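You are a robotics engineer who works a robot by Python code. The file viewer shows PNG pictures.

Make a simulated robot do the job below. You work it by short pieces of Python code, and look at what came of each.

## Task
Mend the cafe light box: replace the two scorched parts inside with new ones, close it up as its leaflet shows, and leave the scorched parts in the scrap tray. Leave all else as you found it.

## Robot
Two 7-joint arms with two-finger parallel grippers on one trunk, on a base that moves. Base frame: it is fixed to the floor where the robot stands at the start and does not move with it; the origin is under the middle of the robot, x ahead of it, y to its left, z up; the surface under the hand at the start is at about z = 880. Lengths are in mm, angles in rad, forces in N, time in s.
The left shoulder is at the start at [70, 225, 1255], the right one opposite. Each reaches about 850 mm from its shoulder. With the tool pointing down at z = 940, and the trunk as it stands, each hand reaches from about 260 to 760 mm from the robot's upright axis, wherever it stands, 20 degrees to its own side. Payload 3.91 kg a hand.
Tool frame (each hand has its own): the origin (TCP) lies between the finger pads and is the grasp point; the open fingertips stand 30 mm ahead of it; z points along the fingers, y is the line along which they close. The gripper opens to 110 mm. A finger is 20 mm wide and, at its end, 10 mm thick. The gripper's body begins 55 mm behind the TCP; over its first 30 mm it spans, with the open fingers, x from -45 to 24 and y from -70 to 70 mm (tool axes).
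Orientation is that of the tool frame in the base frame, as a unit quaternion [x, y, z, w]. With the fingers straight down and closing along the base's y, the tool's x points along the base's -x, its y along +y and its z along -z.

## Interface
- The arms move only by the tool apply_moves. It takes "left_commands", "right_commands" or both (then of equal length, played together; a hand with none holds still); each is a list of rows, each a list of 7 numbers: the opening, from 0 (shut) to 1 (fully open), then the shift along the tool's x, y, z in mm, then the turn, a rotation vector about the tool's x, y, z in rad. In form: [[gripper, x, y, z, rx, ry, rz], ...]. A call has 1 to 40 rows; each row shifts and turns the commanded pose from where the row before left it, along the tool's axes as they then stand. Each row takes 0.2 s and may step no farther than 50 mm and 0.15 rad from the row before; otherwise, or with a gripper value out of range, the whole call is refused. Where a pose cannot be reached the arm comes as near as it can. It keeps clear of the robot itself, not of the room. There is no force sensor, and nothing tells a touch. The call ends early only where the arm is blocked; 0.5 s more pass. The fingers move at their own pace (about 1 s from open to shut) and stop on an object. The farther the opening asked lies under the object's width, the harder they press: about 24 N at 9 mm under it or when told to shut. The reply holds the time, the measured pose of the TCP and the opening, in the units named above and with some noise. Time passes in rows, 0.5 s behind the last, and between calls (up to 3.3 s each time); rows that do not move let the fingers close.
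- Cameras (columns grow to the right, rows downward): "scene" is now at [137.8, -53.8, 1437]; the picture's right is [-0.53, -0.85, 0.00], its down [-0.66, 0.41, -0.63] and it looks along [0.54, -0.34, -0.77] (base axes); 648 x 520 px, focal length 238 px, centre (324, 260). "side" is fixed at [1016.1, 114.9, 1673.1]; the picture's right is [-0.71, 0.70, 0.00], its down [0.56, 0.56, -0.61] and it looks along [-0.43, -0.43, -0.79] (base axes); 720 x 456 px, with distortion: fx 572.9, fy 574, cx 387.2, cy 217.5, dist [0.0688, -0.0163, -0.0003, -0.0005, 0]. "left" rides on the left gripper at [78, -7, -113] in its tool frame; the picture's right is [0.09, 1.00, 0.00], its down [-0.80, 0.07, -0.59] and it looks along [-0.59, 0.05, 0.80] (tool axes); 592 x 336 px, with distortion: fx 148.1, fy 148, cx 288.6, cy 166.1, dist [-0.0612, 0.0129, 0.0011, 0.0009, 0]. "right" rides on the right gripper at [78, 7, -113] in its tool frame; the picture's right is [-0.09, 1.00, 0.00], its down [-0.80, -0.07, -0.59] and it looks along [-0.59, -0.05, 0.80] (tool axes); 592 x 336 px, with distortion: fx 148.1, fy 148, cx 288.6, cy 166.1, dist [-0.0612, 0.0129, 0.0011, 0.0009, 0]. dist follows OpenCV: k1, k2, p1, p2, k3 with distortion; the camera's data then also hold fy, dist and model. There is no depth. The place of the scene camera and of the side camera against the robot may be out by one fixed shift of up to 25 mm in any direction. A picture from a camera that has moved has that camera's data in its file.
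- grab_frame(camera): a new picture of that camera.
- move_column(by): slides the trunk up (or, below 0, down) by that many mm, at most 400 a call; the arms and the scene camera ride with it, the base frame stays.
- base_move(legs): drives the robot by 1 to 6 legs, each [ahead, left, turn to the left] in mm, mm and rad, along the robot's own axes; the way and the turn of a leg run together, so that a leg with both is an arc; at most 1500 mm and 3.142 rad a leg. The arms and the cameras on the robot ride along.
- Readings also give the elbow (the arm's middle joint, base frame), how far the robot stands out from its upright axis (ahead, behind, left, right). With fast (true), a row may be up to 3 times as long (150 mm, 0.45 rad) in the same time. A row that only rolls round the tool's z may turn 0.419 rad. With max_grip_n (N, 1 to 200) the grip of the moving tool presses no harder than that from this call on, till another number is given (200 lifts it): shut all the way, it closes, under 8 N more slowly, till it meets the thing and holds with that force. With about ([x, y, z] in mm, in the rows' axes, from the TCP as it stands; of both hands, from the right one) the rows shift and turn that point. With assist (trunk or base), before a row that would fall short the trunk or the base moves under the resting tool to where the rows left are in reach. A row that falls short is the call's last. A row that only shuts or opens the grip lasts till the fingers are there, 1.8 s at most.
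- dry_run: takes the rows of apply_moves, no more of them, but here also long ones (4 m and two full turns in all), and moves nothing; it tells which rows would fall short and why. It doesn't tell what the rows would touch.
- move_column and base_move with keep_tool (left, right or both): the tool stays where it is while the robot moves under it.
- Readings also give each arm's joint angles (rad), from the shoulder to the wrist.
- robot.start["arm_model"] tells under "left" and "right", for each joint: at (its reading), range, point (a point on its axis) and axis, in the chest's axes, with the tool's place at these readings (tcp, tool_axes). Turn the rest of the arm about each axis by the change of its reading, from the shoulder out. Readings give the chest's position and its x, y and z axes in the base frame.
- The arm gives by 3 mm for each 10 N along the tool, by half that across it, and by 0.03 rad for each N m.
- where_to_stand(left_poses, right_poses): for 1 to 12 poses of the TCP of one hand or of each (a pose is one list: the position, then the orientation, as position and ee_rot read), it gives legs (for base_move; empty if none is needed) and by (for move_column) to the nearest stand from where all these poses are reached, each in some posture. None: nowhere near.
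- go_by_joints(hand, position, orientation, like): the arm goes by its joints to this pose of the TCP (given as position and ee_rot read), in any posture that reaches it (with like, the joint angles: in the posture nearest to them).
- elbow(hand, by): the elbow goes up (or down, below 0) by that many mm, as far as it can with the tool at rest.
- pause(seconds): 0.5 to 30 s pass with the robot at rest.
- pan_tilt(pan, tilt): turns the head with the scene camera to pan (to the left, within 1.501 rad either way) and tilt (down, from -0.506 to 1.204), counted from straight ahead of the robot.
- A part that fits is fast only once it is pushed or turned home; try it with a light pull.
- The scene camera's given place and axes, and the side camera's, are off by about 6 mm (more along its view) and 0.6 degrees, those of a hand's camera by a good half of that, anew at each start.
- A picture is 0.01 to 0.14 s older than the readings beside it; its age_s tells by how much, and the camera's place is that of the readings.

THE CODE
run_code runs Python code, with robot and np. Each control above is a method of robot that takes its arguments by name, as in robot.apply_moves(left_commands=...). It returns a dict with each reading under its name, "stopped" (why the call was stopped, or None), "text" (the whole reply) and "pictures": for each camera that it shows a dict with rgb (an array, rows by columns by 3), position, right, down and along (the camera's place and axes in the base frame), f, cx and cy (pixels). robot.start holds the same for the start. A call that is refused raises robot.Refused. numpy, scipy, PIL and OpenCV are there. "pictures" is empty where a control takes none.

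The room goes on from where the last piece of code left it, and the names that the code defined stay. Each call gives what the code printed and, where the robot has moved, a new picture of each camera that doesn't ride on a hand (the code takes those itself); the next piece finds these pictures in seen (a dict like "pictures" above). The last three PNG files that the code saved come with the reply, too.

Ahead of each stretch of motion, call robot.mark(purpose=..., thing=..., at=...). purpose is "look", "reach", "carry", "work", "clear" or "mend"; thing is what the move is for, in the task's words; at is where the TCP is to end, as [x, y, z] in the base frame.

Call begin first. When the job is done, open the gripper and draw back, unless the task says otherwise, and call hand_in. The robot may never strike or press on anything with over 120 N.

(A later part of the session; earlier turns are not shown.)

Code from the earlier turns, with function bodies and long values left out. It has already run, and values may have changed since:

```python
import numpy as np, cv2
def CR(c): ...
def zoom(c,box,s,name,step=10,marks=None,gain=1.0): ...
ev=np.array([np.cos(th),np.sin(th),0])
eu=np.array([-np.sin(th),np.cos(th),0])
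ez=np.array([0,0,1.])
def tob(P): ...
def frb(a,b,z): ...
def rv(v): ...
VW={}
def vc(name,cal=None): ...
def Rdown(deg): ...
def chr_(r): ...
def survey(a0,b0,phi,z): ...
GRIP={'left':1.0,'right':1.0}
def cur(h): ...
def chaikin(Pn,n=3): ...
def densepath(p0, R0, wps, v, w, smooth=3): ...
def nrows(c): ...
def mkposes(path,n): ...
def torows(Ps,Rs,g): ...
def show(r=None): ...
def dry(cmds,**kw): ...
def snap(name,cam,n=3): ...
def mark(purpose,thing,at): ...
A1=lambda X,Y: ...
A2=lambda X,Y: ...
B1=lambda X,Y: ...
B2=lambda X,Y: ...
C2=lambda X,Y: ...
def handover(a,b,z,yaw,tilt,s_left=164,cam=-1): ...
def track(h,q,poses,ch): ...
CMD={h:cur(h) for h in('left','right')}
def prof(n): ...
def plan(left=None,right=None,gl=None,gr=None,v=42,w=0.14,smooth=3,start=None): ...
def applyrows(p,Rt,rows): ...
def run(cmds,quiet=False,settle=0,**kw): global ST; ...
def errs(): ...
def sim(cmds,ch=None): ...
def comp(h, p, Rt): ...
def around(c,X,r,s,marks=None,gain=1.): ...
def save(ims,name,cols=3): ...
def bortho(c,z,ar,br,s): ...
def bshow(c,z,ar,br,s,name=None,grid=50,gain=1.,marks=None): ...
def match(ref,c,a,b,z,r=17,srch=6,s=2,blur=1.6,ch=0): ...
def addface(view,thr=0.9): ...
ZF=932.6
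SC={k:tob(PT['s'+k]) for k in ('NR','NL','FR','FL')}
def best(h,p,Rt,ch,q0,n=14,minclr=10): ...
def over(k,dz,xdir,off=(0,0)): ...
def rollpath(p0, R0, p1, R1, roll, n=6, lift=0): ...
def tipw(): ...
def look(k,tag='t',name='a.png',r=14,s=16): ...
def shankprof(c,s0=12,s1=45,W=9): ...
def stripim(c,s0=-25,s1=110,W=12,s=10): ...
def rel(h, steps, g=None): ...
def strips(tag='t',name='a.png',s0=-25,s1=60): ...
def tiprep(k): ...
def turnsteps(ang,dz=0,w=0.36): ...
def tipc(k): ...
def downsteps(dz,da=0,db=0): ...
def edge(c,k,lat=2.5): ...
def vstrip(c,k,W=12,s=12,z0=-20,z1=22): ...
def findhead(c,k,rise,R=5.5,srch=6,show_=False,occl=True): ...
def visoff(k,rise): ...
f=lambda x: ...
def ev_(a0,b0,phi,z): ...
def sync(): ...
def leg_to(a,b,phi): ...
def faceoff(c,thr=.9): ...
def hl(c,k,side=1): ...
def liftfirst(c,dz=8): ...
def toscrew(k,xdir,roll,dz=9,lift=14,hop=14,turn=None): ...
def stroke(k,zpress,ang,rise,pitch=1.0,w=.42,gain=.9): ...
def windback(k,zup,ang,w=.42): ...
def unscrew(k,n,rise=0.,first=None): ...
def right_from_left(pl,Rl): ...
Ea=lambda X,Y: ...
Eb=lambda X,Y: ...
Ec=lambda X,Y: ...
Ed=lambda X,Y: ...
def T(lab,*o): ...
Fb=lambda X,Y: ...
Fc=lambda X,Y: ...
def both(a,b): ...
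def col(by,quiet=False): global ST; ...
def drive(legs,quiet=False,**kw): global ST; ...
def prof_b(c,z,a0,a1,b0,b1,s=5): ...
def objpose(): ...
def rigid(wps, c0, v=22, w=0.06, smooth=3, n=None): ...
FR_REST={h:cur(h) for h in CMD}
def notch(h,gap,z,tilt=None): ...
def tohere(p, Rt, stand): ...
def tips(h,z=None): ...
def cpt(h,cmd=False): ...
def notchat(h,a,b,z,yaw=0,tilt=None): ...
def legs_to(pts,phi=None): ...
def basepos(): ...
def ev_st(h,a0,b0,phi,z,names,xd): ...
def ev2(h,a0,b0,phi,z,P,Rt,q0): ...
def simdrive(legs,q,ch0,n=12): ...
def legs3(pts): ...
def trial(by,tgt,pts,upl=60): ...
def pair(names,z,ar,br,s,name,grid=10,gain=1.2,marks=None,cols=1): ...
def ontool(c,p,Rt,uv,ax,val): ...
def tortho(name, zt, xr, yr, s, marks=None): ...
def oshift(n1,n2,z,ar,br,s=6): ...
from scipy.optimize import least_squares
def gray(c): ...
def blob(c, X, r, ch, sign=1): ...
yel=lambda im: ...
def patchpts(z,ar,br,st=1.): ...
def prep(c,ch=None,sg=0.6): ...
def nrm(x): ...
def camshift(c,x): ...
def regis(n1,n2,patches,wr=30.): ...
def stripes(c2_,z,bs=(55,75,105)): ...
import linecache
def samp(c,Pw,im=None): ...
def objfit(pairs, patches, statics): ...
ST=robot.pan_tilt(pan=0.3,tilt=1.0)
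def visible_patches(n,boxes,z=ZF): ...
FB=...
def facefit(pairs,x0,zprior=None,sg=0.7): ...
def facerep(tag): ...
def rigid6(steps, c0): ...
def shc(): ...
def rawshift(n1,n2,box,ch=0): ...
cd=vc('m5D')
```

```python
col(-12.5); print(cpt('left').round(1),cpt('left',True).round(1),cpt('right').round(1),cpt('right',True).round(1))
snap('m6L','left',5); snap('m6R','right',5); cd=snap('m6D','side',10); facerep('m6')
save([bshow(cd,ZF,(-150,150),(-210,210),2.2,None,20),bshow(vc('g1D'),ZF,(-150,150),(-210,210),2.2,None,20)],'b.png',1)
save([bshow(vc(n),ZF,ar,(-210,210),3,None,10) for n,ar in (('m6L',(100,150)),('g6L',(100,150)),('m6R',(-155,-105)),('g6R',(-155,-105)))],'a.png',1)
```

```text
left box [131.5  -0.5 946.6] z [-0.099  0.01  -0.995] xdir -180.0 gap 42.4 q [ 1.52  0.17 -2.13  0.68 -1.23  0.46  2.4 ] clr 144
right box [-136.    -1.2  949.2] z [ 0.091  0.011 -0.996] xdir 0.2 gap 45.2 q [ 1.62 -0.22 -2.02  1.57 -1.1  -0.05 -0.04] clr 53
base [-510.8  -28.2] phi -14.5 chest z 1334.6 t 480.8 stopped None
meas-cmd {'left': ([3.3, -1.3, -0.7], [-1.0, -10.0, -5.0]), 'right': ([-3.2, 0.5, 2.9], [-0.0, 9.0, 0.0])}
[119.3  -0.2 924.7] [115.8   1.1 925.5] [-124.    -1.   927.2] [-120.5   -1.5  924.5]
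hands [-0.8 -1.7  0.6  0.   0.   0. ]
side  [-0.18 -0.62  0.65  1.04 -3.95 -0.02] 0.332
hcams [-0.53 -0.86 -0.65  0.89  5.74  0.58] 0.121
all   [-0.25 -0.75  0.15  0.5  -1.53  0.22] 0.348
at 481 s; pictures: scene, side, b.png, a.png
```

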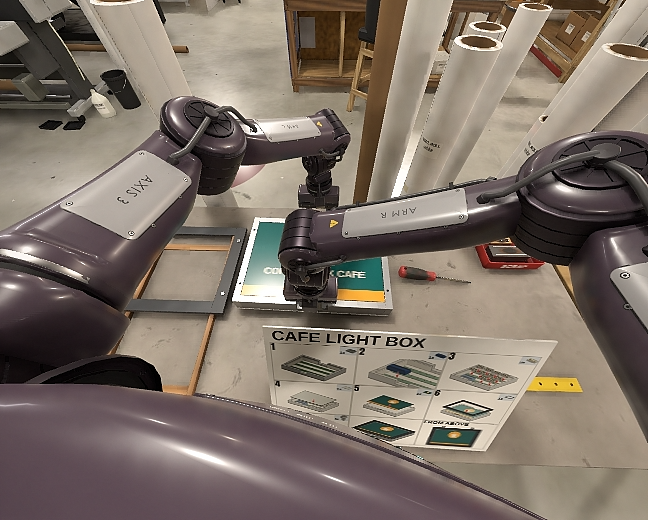

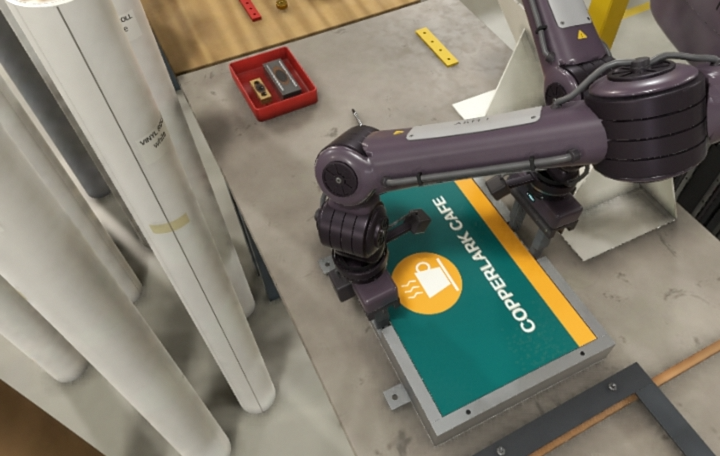

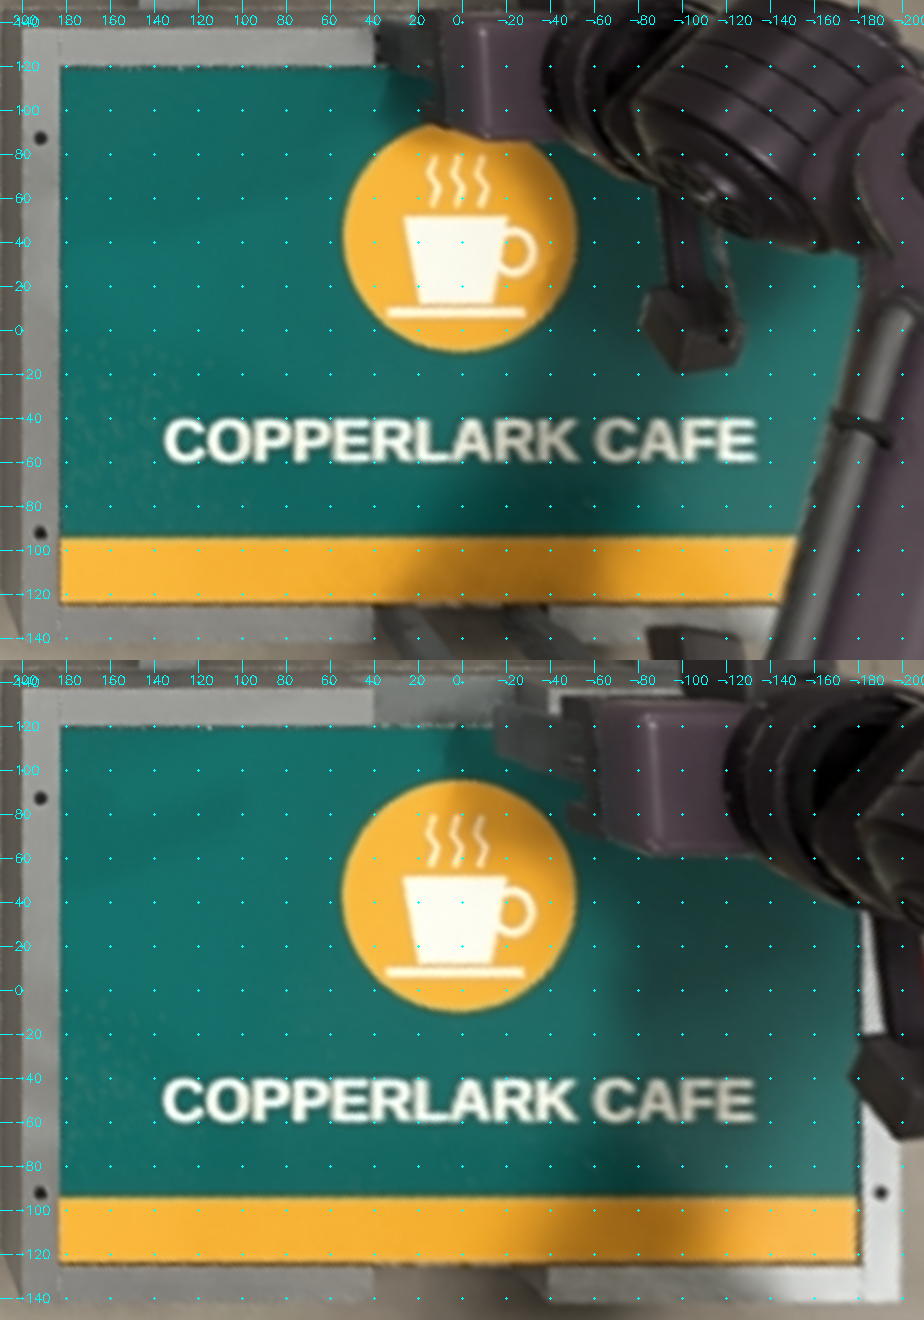

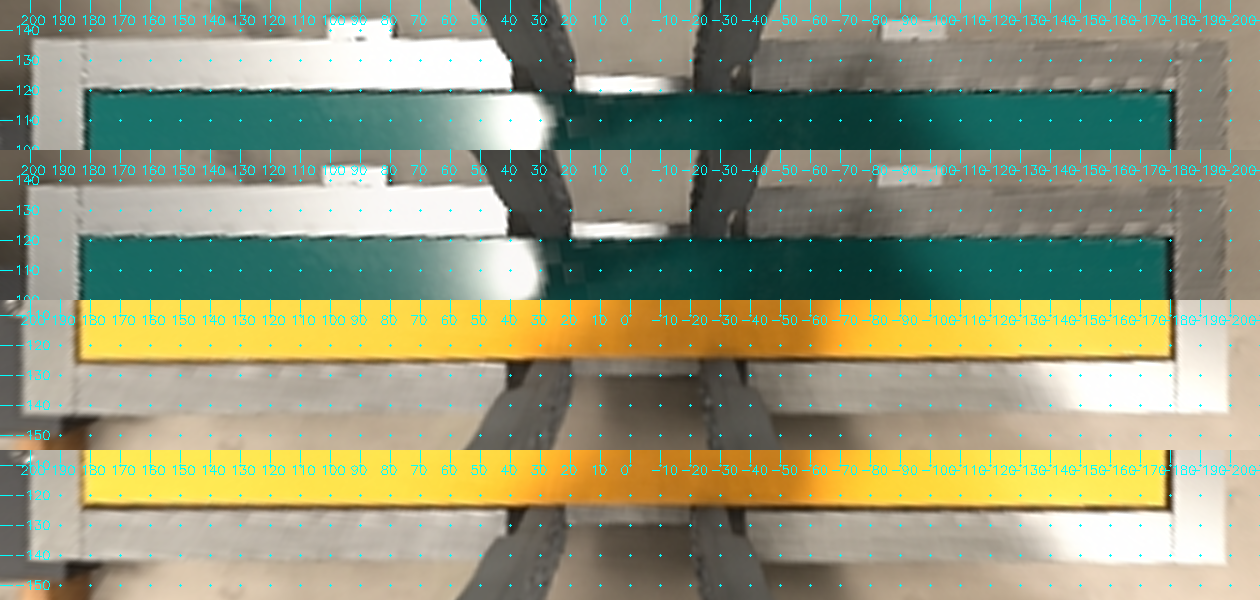

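```python
mark('clear','face and diffuser',cur('right')[0]-ev*7+ez*60)
run(both(rel('left',[(2,0,0,0),(3,0,0,0),(3,0,0,0),(1.5,0,5,0),(0,0,14,0),(0,0,20,0)]),rel('right',[(-2,0,0,0),(-3,0,0,0),(-3,0,0,0),(-1.5,0,5,0),(0,0,14,0),(0,0,20,0)])))
snap('m7L','left',5); snap('m7R','right',5); cd=snap('m7D','side',10)
print(facefit([('g1D','m7D','D',1)],np.zeros(6),0))
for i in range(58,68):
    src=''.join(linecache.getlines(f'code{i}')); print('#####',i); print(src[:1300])
```

```text
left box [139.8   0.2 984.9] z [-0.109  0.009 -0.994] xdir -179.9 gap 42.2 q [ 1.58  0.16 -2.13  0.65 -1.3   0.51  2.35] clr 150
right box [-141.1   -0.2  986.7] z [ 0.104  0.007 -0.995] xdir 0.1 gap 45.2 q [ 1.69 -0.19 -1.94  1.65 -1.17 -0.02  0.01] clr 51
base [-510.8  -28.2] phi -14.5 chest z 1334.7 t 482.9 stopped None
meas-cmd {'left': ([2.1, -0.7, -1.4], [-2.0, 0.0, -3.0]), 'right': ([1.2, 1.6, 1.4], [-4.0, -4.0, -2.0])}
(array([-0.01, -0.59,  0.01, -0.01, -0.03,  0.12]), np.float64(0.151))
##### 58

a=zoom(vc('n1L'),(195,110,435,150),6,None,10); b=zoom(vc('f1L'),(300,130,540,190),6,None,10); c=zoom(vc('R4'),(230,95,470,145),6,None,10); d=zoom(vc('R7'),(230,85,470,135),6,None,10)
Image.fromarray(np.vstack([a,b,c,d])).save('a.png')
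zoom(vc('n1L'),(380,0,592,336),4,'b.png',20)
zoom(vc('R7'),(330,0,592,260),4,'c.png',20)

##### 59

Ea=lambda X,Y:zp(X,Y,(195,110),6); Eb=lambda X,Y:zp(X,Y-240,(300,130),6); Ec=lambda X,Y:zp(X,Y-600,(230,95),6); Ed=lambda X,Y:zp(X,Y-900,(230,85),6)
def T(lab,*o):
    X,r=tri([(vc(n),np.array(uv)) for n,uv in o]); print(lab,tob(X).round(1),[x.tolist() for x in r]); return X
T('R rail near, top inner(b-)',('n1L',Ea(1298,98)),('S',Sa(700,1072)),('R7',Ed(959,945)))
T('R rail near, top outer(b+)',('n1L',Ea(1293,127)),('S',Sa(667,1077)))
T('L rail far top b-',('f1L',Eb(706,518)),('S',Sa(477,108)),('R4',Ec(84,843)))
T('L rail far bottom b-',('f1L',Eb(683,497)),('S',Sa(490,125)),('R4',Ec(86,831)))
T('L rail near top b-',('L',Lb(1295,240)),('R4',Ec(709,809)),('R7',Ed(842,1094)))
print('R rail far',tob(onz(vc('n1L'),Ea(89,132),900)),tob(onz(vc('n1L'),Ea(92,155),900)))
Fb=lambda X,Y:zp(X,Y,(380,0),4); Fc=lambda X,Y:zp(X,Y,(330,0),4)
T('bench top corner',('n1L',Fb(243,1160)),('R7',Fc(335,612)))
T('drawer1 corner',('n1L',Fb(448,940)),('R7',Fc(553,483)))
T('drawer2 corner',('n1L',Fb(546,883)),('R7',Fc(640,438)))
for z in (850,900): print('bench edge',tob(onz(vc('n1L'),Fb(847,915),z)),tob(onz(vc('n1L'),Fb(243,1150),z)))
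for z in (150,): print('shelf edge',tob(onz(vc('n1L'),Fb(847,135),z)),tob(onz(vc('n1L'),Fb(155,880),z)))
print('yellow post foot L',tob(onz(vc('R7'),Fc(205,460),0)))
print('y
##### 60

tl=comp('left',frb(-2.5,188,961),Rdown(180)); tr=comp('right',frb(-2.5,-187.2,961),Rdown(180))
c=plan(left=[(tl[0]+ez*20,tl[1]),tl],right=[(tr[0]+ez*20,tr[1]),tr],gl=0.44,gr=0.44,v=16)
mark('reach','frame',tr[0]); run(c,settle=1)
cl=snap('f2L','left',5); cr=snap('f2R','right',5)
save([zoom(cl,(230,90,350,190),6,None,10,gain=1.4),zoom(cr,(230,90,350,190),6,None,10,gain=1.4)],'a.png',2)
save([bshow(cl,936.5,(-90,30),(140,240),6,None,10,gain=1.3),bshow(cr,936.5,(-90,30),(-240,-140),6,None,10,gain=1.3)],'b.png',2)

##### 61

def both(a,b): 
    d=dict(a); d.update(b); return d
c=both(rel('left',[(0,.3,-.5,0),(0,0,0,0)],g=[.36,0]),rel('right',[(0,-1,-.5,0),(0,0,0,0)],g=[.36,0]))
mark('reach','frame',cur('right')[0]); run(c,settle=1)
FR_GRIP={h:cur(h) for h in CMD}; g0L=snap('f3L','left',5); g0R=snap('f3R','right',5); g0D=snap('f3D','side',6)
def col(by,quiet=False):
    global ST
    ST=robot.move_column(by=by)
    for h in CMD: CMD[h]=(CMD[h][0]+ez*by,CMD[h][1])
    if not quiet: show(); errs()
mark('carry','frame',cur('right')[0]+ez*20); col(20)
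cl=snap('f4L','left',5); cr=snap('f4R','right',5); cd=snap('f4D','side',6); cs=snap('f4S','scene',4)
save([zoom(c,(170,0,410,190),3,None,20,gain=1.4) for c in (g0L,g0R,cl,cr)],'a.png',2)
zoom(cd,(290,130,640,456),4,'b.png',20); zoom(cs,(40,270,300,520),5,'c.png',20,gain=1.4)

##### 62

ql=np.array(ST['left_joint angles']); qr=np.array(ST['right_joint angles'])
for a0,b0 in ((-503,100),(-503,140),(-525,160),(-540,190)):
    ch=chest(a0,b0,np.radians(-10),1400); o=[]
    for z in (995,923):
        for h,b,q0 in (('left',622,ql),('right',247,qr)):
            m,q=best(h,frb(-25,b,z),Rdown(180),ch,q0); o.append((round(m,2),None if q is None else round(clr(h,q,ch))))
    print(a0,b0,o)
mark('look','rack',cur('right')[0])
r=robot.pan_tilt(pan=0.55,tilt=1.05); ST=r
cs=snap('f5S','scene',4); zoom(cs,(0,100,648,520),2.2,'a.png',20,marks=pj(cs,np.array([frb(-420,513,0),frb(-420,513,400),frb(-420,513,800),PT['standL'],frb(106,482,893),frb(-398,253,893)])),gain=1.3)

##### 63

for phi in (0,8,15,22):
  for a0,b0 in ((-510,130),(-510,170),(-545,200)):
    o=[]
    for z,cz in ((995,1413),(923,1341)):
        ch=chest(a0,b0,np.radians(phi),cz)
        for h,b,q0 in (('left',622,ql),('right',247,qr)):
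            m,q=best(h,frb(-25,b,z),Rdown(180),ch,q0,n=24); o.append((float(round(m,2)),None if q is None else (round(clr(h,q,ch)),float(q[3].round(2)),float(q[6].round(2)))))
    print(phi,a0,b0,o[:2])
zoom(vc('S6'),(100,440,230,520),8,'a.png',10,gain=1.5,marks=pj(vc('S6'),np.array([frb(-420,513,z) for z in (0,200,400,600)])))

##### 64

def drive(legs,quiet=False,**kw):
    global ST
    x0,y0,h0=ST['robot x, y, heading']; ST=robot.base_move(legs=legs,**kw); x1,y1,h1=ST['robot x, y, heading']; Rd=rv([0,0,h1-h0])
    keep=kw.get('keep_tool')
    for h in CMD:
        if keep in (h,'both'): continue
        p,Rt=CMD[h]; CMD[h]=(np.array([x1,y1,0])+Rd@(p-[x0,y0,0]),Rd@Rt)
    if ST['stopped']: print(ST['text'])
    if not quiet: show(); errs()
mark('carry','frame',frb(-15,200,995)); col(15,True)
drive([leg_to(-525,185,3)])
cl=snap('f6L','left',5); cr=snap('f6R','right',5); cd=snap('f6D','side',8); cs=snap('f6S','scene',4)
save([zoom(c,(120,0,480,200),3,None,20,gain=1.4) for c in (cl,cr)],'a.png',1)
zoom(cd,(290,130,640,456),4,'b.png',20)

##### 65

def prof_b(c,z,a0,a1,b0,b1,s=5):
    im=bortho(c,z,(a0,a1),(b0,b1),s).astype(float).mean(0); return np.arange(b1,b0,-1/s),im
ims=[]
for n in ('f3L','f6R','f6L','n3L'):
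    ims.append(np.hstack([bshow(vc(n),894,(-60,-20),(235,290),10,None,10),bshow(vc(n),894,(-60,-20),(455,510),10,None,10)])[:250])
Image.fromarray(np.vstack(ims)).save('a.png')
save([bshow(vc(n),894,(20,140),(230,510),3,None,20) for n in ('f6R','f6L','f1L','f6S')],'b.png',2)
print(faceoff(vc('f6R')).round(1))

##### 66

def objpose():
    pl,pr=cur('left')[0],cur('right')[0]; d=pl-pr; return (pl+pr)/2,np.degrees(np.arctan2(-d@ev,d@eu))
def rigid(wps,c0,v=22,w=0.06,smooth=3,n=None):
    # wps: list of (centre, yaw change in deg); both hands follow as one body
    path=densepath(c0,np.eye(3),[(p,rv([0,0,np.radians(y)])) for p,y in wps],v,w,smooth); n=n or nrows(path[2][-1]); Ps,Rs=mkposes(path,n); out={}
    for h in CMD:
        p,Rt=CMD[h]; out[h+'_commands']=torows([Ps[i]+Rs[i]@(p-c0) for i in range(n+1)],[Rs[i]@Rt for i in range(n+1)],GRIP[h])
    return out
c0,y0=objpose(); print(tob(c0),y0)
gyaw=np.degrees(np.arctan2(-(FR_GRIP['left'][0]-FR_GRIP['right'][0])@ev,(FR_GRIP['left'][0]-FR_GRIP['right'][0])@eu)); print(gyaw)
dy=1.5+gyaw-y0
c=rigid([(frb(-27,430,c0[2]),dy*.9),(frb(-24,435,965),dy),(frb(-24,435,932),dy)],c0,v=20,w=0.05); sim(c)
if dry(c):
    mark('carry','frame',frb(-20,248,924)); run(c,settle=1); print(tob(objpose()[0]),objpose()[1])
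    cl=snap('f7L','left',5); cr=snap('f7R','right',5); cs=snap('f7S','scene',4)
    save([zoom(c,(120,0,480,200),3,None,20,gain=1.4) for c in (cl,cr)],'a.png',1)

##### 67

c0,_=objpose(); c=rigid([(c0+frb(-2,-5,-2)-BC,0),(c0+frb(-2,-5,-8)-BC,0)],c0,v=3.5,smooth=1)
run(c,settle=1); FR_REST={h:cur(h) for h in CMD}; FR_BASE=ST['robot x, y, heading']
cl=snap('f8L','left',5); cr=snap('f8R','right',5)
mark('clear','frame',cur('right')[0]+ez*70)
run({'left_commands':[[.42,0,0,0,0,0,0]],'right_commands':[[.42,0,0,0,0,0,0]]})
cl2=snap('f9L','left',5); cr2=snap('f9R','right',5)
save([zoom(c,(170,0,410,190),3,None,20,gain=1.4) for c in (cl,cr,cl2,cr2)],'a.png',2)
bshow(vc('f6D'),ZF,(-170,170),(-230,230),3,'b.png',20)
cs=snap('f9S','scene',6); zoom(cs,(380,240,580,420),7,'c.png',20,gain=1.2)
at 483 s; pictures: scene, side
```

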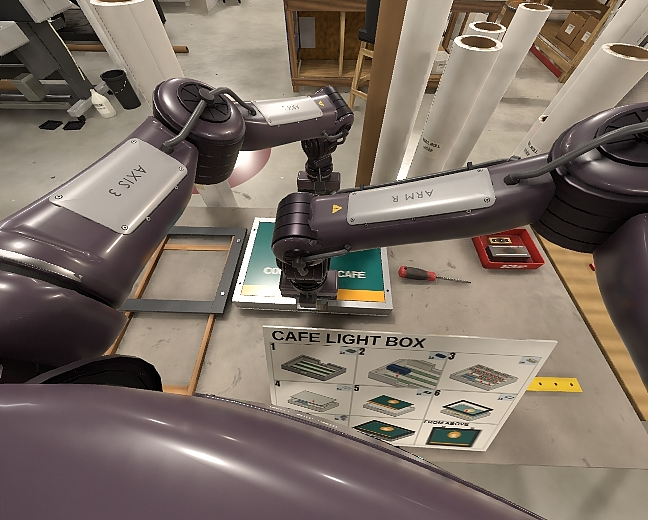

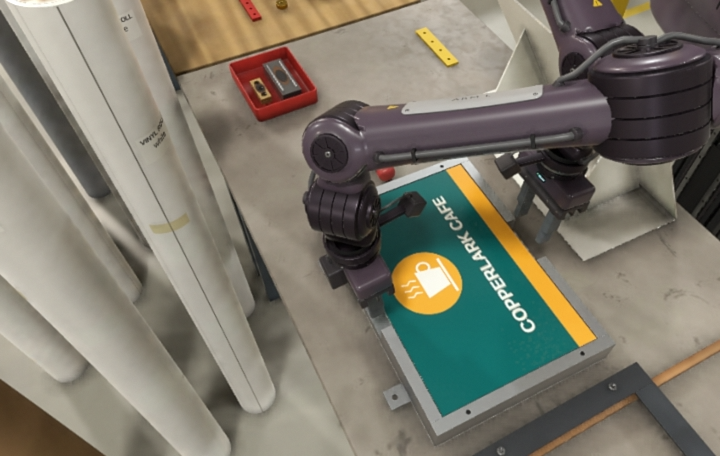

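```python
qL0=[1.7,0.4,-2.0,1.2,-1.3,0.2,0]
res=[]
for a0 in (-510,-560):
 for b0 in (-160,-120,-80,-40):
  for phi in (-10,-3,4,11):
    for z in (1400,1450):
        r=[ev2('left',a0,b0,phi,z,frb(SC[k][0],SC[k][1],1108),Rdown(90),qL0) for k in ('NR','FR','FL','NL')]
        res.append((round(float(min(x[0] for x in r)),2),a0,b0,phi,z,[round(float(x[0]),2) for x in r],[int(x[1]) for x in r]))
res.sort(key=lambda x:-x[0])
for r in res[:22]: print(r)
print([l for l in robot.start['text'].split('\n') if 'trunk' in l.lower() or 'column' in l.lower()][:5])
print(ST['text'][:1800])
```

```text
(0.23, -560, -160, -10, 1450, [0.4, 0.26, 0.27, 0.23], [98, 235, 262, 157])
(0.22, -510, -160, -3, 1450, [0.41, 0.22, 0.32, 0.26], [98, 241, 270, 157])
(0.2, -510, -120, -10, 1450, [0.42, 0.33, 0.33, 0.2], [98, 249, 270, 157])
(0.16, -510, -160, -10, 1450, [0.43, 0.35, 0.28, 0.16], [98, 253, 262, 157])
(0.15, -510, -160, -3, 1400, [0.37, 0.25, 0.25, 0.15], [98, 213, 231, 157])
(0.15, -510, -80, -10, 1450, [0.4, 0.15, 0.32, 0.23], [98, 240, 279, 157])
(0.11, -510, -80, -10, 1400, [0.36, 0.18, 0.27, 0.11], [98, 207, 236, 157])
(0.11, -560, -160, -10, 1400, [0.35, 0.26, 0.25, 0.11], [98, 209, 230, 157])
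(0.07, -510, -120, -3, 1400, [0.36, 0.07, 0.27, 0.19], [98, 205, 240, 157])
(0.06, -510, -120, -10, 1400, [0.37, 0.27, 0.25, 0.06], [98, 211, 229, 157])
(0.04, -510, -160, -10, 1400, [0.38, 0.28, 0.25, 0.04], [98, 214, 222, 157])
(0.04, -510, -120, -3, 1450, [0.37, 0.04, 0.35, 0.28], [98, 240, 278, 157])
(0.04, -560, -120, -10, 1400, [0.34, 0.04, 0.24, 0.15], [98, 198, 240, 157])
(-1.0, -510, -160, 4, 1400, [0.37, -1.0, 0.26, 0.25], [98, 0, 235, 157])
(-1.0, -510, -160, 4, 1450, [0.36, -1.0, 0.33, 0.32], [98, 0, 270, 157])
(-1.0, -510, -160, 11, 1400, [0.24, -1.0, 0.23, 0.3], [98, 0, 229, 157])
(-1.0, -510, -160, 11, 1450, [0.23, -1.0, 0.29, 0.34], [98, 0, 255, 157])
(-1.0, -510, -120, 4, 1400, [0.27, -1.0, 0.29, 0.27], [98, 0, 249, 157])
(-1.0, -510, -120, 4, 1450, [0.25, -1.0, 0.32, 0.33], [98, 0, 279, 157])
(-1.0, -510, -120, 11, 1400, [0.13, -1.0, 0.27, 0.3], [98, 0, 247, 157])
(-1.0, -510, -120, 11, 1450, [0.12, -1.0, 0.3, 0.36], [98, 0, 269, 157])
(-1.0, -510, -80, -3, 1400, [0.29, -1.0, 0.3, 0.24], [98, 0, 251, 157])
['trunk travel left (down, up): [-750.0, 190.0]']
clock: 482.9
left_position: [752.8, -198.3, 984.9]
left_ee_rot: [0.159, 0.986, 0.013, -0.053]
left_finger_gap: 42.2
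left_joint angles: [1.58, 0.161, -2.129, 0.654, -1.304, 0.506, 2.354]
left_elbow: [571.2, -5.5, 1327.2]
right_position: [486.1, -109.9, 986.7]
right_ee_rot: [0.986, -0.159, 0.052, 0.005]
right_finger_gap: 45.2
right_joint angles: [1.688, -0.187, -1.937, 1.649, -1.168, -0.023, 0.007]
right_elbow: [346.3, -340.4, 1361.7]
left joints allow a turn about the tool's z of: [5.585, -0.873]
right joints allow a turn about the tool's z of: [3.142, -1.745]
trunk travel left (down, up): [-829.0, 111.0]
robot x, y, heading: [126.5, -19.7, -0.575]
stands out: [698.0, 265.0, 336.0, 288.0]
chest position: [132.0, -23.4, 1334.7]
chest axes: [[0.8403, -0.5421, -0.0048], [0.5421, 0.8403, -0.0012], [0.0047, -0.0016, 1.0]]
head pan, tilt: [0.3, 1.0]
at 483 s; pictures: none, as the robot has not moved
```

```python
STAND_F=(-526,188,2.5); STAND_W=(-510,-125,-9)
for h in CMD: print(h,tob(FR_REST[h][0]).round(1))
tl=tohere(frb(-26.6,622.2,1003),Rdown(181.3),STAND_F); tr=tohere(frb(-21.7,246.2,1003),Rdown(1.3),STAND_F)
mark('reach','frame',frb(-21.7,246.2,927))
col(75,True); sync()
c1=plan(left=[tl],right=[tr],gl=.44,gr=.44); sim(c1)
if dry(c1):
    run(c1)
    lg=[leg_to(*STAND_F)]
    simdrive(lg,{h:np.array(ST[h+'_joint angles']) for h in CMD},chr_(ST),n=5)
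    drive(lg)
    ST=robot.pan_tilt(pan=0.45,tilt=1.0); show()
    cl=snap('n0L','left',5); cr=snap('n0R','right',5); cd=snap('p0D','side',8)
    save([bshow(cl,899.5,(-180,130),(560,680),3,None,10,gain=1.3),bshow(cr,899.5,(-180,130),(190,310),3,None,10,gain=1.3),bshow(cd,899.5,(-180,130),(190,310),3,None,10,gain=1.3)],'a.png',3)
```

```text
left [-26.6 622.2 927.4]
right [-21.7 246.2 926.7]
sim clearance {'left': 217, 'right': 65, 'both': 54, 'err': 0} [ 1.65  0.9  -2.22  1.28 -1.01  0.2   1.98] [ 1.57 -0.08 -2.12  1.13 -1.06  0.22 -0.28]
9 rows: every row is in reach
left box [  93.3  240.4 1003.2] z [ 0.004  0.    -1.   ] xdir 164.2 gap 48.5 q [ 1.59  0.93 -2.13  1.28 -1.04  0.15  1.94] clr 255
right box [ -12.1 -121.  1003.4] z [ 0.002  0.    -1.   ] xdir -15.5 gap 48.2 q [ 1.57 -0.07 -2.12  1.15 -1.05  0.21 -0.26] clr 186
base [-510.8  -28.2] phi -14.5 chest z 1414.3 t 487.5 stopped None
meas-cmd {'left': ([-0.6, -0.3, 0.2], [0.0, -4.0, -1.0]), 'right': ([-0.6, -0.8, 0.4], [0.0, -2.0, 3.0])}
([-509.0, 26.0], -10, {'left': (289, [73.0, 340.0, 1007.0]), 'right': (195, [-6.0, -28.0, 1009.0])}, 517)
([-510.0, 80.0], -6, {'left': (331, [46.0, 437.0, 1007.0]), 'right': (201, [-6.0, 63.0, 1009.0])}, 464)
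([-516.0, 135.0], -2, {'left': (379, [12.0, 531.0, 1007.0]), 'right': (202, [-12.0, 155.0, 1009.0])}, 413)
([-526.0, 188.0], 3, {'left': (432, [-28.0, 623.0, 1007.0]), 'right': (203, [-24.0, 246.0, 1009.0])}, 364)
left box [ -26.7  621.2 1003.1] z [ 0.002  0.002 -1.   ] xdir -178.8 gap 48.5 q [ 1.59  0.93 -2.13  1.28 -1.04  0.15  1.94] clr 435
right box [ -24.1  245.3 1003.4] z [ 0.002  0.    -1.   ] xdir 1.5 gap 48.2 q [ 1.57 -0.07 -2.12  1.15 -1.05  0.21 -0.26] clr 204
base [-525.4  185.2] phi 2.5 chest z 1415.7 t 490.0 stopped None
meas-cmd {'left': ([-0.8, 1.9, 0.1], [2.0, -2.0, -2.0]), 'right': ([-3.0, 2.0, 0.4], [0.0, -2.0, 4.0])}
left box [ -27.   620.7 1001.8] z [ 0.002  0.002 -1.   ] xdir -178.8 gap 48.5 q [ 1.59  0.93 -2.13  1.28 -1.04  0.15  1.94] clr 433
right box [ -23.8  244.3 1004.6] z [ 0.002  0.002 -1.   ] xdir 1.4 gap 48.2 q [ 1.57 -0.07 -2.12  1.16 -1.05  0.2  -0.26] clr 203
base [-525.3  185. ] phi 2.5 chest z 1414.4 t 491.1 stopped None
at 491 s; pictures: scene, side, a.png
```

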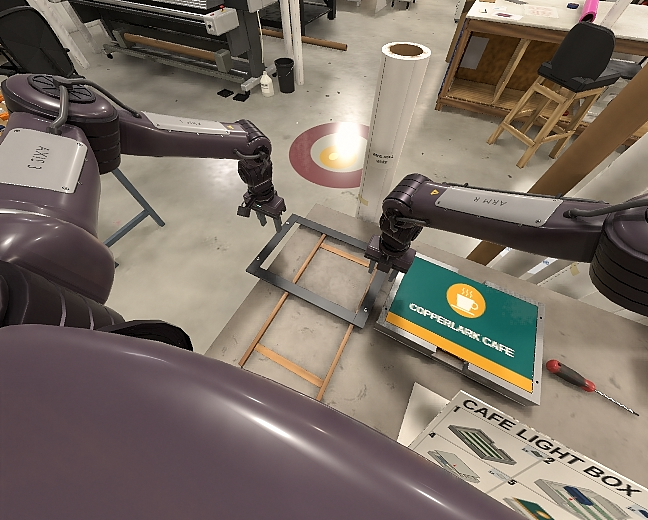

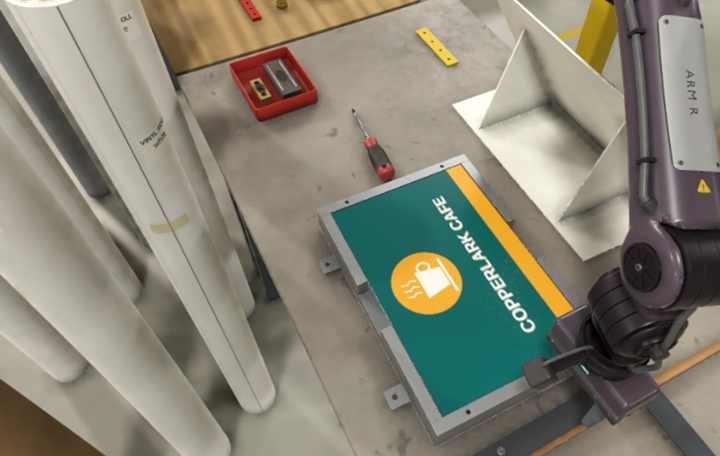

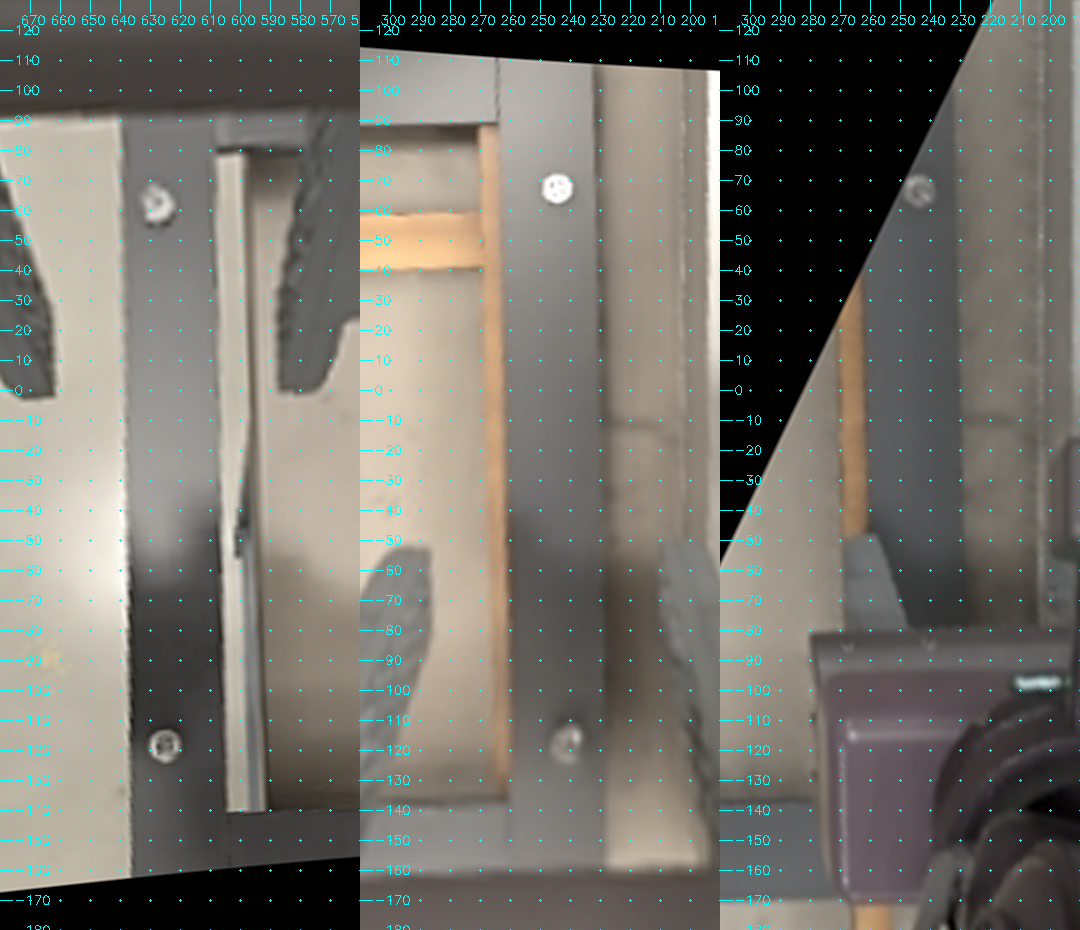

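```python
col(-62,True)
tl=comp('left',frb(-26.6,622,926),Rdown(181.1)); tr=comp('right',frb(-23.5,245.8,926),Rdown(1.1))
run(plan(left=[(tl[0]+ez*7,tl[1]),tl],right=[(tr[0]+ez*7,tr[1]),tr],gl=.40,gr=.40,v=7),settle=1)
cl=snap('p1L','left',5); cr=snap('p1R','right',5)
save([zoom(vc(n),(240,100,340,170),6,None,10,gain=1.4) for n in ('p1L','p1R','f9L','f9R','f2L','f2R')],'a.png',2)
```

```text
left box [-24.6 623.8 926. ] z [ 0.  0. -1.] xdir -178.8 gap 44.1 q [ 1.55  0.9  -2.13  1.23 -1.01  0.16  1.93] clr 403
right box [-22.3 245.1 927. ] z [ 0.  0. -1.] xdir 0.9 gap 44.4 q [ 1.53 -0.09 -2.14  1.1  -1.03  0.2  -0.27] clr 136
base [-525.4  185.1] phi 2.5 chest z 1355.2 t 494.4 stopped None
meas-cmd {'left': ([-0.1, 1.6, 0.3], [2.0, -2.0, -1.0]), 'right': ([-1.4, 1.4, 2.2], [2.0, -2.0, 1.0])}
at 494 s; pictures: scene, side, a.png
```

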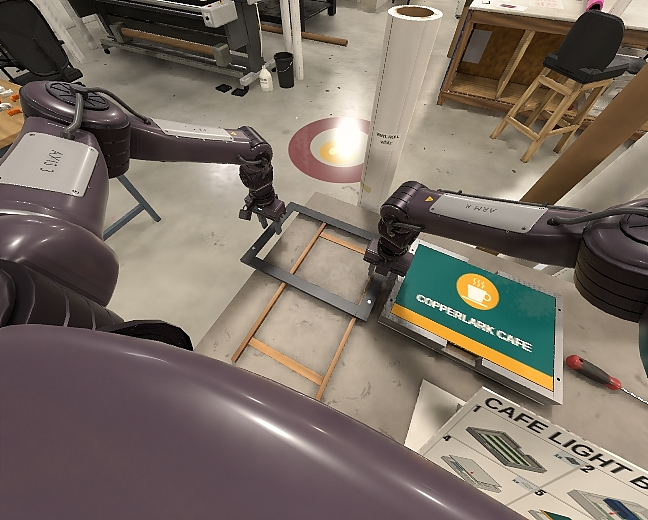

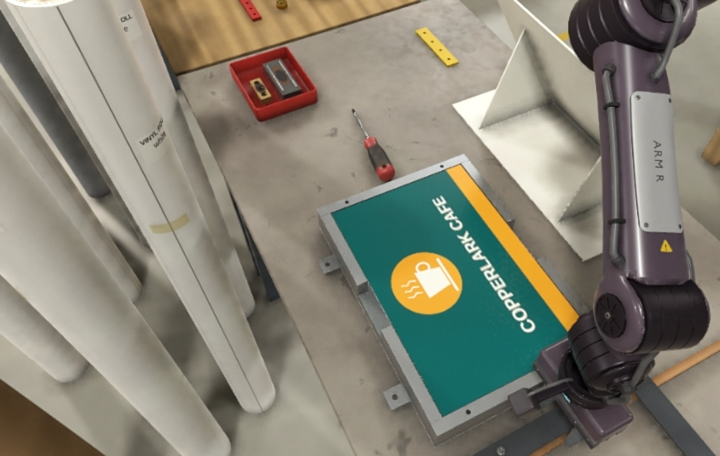

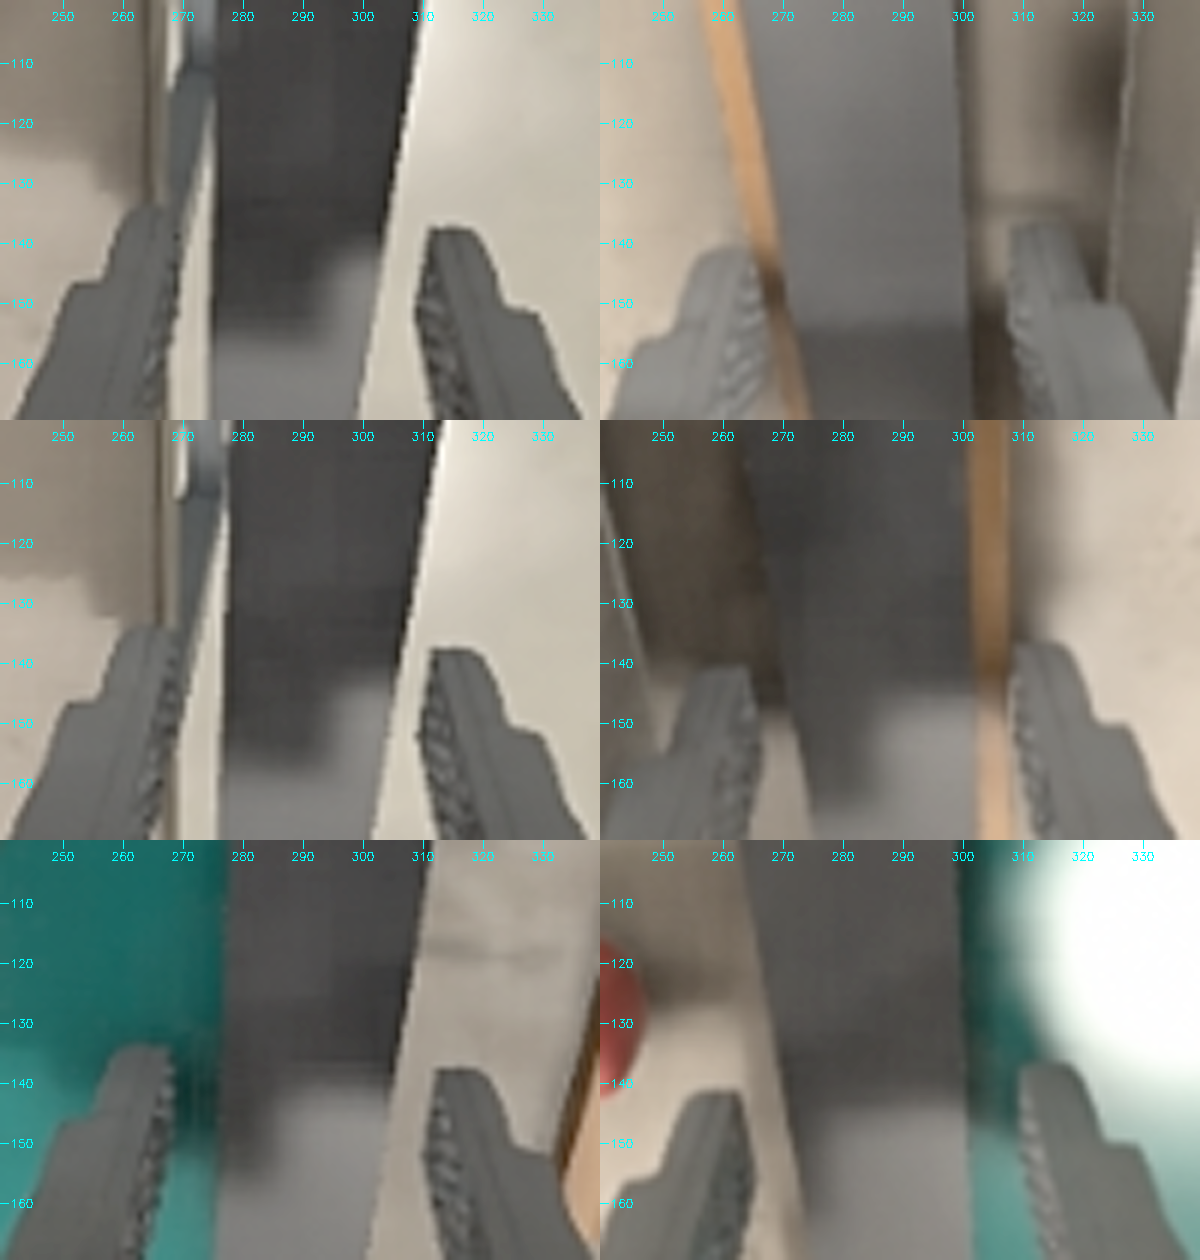

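```python
def barfit(n,zt=26.,xs=np.arange(20,75,2.)):
    c=vc(n); p,Rt=VW[n]['p'],VW[n]['R']; out=[]
    ims=[prep(c,k,0.5) for k in range(3)]
    for x in xs:
        e=[]
        for s in(-1,1):
            ys=s*np.arange(11,21,.05); P_=p+np.stack([np.full_like(ys,x),ys,np.full_like(ys,zt)],1)@Rt.T
            g=np.stack([samp(c,P_,im) for im in ims],1); d=np.linalg.norm(np.gradient(g,axis=0),axis=1); d=np.clip(d-.6*d.max(),0,None); i=d.argmax(); m=np.abs(np.arange(len(d))-i)<25
            e.append((d*ys*m).sum()/(d*m).sum())
        out.append(e)
    o=np.array(out); w=np.median(o[:,1]-o[:,0]); cy=np.polyfit(xs,o.mean(1),1)
    return dict(w=round(w,2),ztop=round((113+zt)*32/w-113,1),y0=round(cy[1],2),yaw=round(np.degrees(cy[0]),2))
for n in ('p1L','f3L','f8L','f9L','f6L','p1R','f3R','f8R','f9R','f6R'): print(n,barfit(n))
save([tortho(n,26,(-40,110),(-30,30),5) for n in ('p1L','p1R','f3L','f3R','f8L','f8R')],'a.png',2)
```

```text
p1L {'w': np.float64(32.56), 'ztop': np.float64(23.6), 'y0': np.float64(-1.47), 'yaw': np.float64(0.21)}
f3L {'w': np.float64(32.15), 'ztop': np.float64(25.4), 'y0': np.float64(-0.44), 'yaw': np.float64(0.14)}
f8L {'w': np.float64(32.21), 'ztop': np.float64(25.1), 'y0': np.float64(0.04), 'yaw': np.float64(-0.3)}
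f9L {'w': np.float64(33.02), 'ztop': np.float64(21.7), 'y0': np.float64(1.26), 'yaw': np.float64(0.26)}
f6L {'w': np.float64(31.99), 'ztop': np.float64(26.0), 'y0': np.float64(-1.08), 'yaw': np.float64(1.17)}
p1R {'w': np.float64(31.78), 'ztop': np.float64(26.9), 'y0': np.float64(-0.94), 'yaw': np.float64(-0.45)}
f3R {'w': np.float64(32.02), 'ztop': np.float64(25.9), 'y0': np.float64(3.51), 'yaw': np.float64(-3.08)}
f8R {'w': np.float64(35.42), 'ztop': np.float64(12.6), 'y0': np.float64(-2.23), 'yaw': np.float64(3.09)}
f9R {'w': np.float64(33.89), 'ztop': np.float64(18.3), 'y0': np.float64(1.83), 'yaw': np.float64(-2.63)}
f6R {'w': np.float64(32.08), 'ztop': np.float64(25.6), 'y0': np.float64(-0.5), 'yaw': np.float64(0.67)}
at 494 s; pictures: a.png
```

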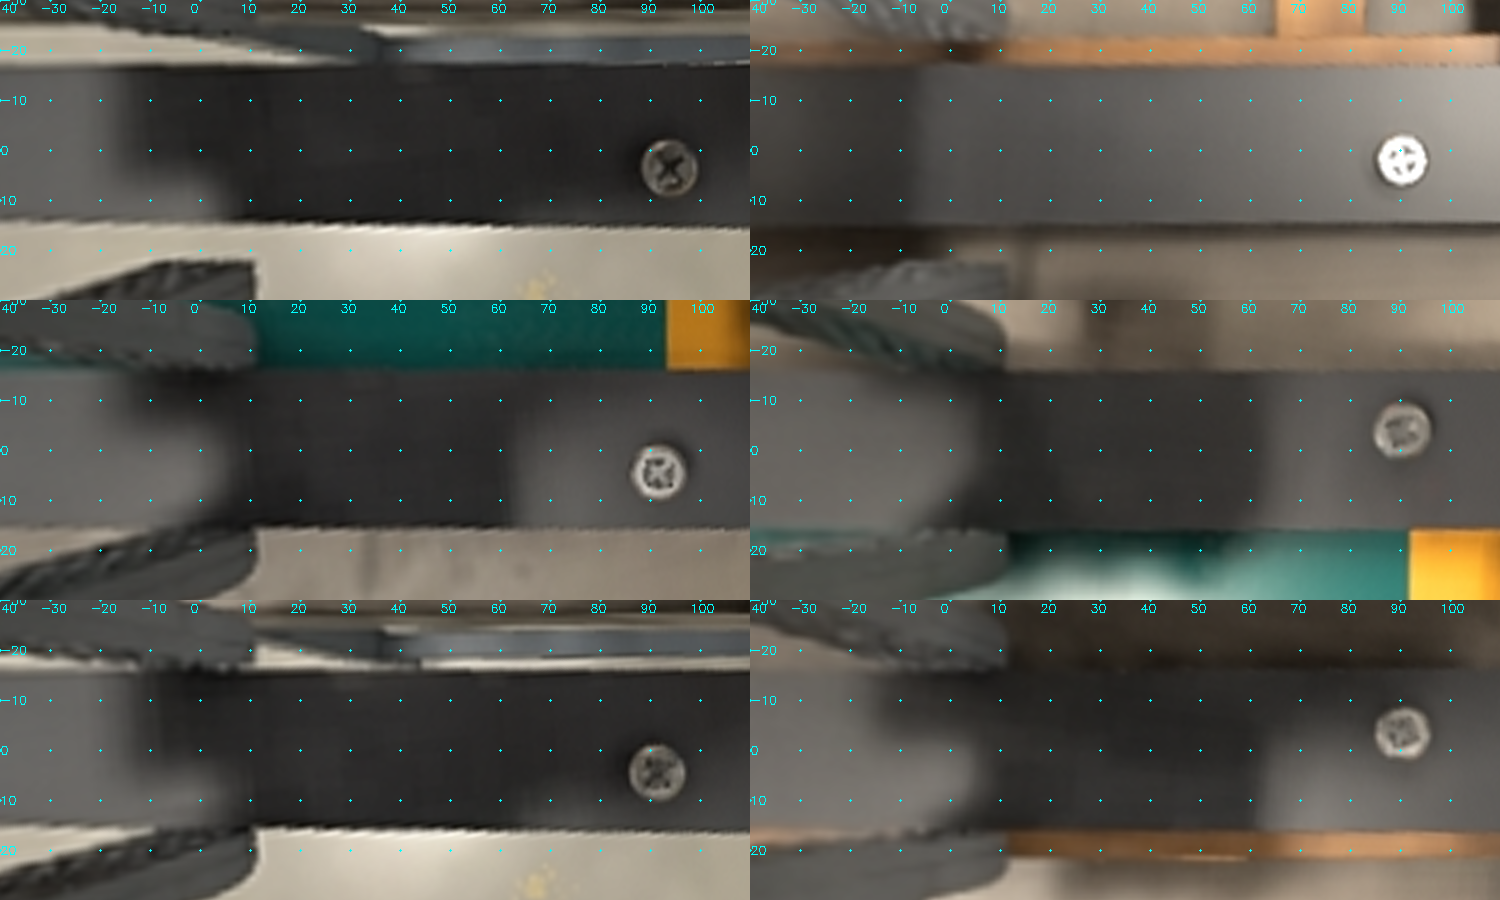

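```python
c1=both(rel('left',[(-2,-1.3,0,0),(0,0,0,0)],g=[.35,0]),rel('right',[(0,.8,-.4,0),(0,0,0,0)],g=[.35,0]))
run(c1,settle=1)
snap('p2L','left',5); snap('p2R','right',5)
mark('carry','frame',frb(-2.5,-187.3,962))
col(20)
snap('p3L','left',5); snap('p3R','right',5); cd=snap('p3D','side',8)
for n in ('p2L','p3L','p2R','p3R'): print(n,barfit(n))
save([tortho(n,26,(-40,110),(-30,30),5) for n in ('p2L','p2R','p3L','p3R')],'a.png',2)
```

```text
left box [-26.7 623.7 924.7] z [-0.002 -0.002 -1.   ] xdir -178.9 gap 31.8 q [ 1.55  0.91 -2.13  1.24 -1.01  0.16  1.93] clr 403
right box [-23.2 245.5 926.1] z [-0.002 -0.    -1.   ] xdir 0.9 gap 32.1 q [ 1.52 -0.1  -2.14  1.1  -1.03  0.2  -0.28] clr 136
base [-525.4  185.1] phi 2.5 chest z 1355.1 t 495.5 stopped None
meas-cmd {'left': ([-0.2, 2.9, -1.0], [0.0, 0.0, -3.0]), 'right': ([-2.3, 1.1, 1.7], [2.0, 0.0, 1.0])}
left box [-28.1 621.4 943.9] z [-0.002 -0.002 -1.   ] xdir -178.9 gap 31.8 q [ 1.56  0.91 -2.13  1.25 -1.01  0.16  1.94] clr 411
right box [-22.5 246.  943.8] z [-0.002 -0.    -1.   ] xdir 0.8 gap 32.1 q [ 1.53 -0.1  -2.14  1.1  -1.03  0.21 -0.27] clr 152
base [-525.4  185.1] phi 2.5 chest z 1371.0 t 496.5 stopped None
meas-cmd {'left': ([-1.6, 0.5, -1.8], [0.0, 0.0, -3.0]), 'right': ([-1.6, 1.5, -0.6], [2.0, 0.0, -1.0])}
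p2L {'w': np.float64(32.38), 'ztop': np.float64(24.3), 'y0': np.float64(-0.4), 'yaw': np.float64(0.45)}
p3L {'w': np.float64(32.4), 'ztop': np.float64(24.3), 'y0': np.float64(-0.27), 'yaw': np.float64(0.25)}
p2R {'w': np.float64(32.08), 'ztop': np.float64(25.6), 'y0': np.float64(0.42), 'yaw': np.float64(-0.71)}
p3R {'w': np.float64(32.08), 'ztop': np.float64(25.6), 'y0': np.float64(0.03), 'yaw': np.float64(-0.23)}
at 496 s; pictures: scene, side, a.png
```

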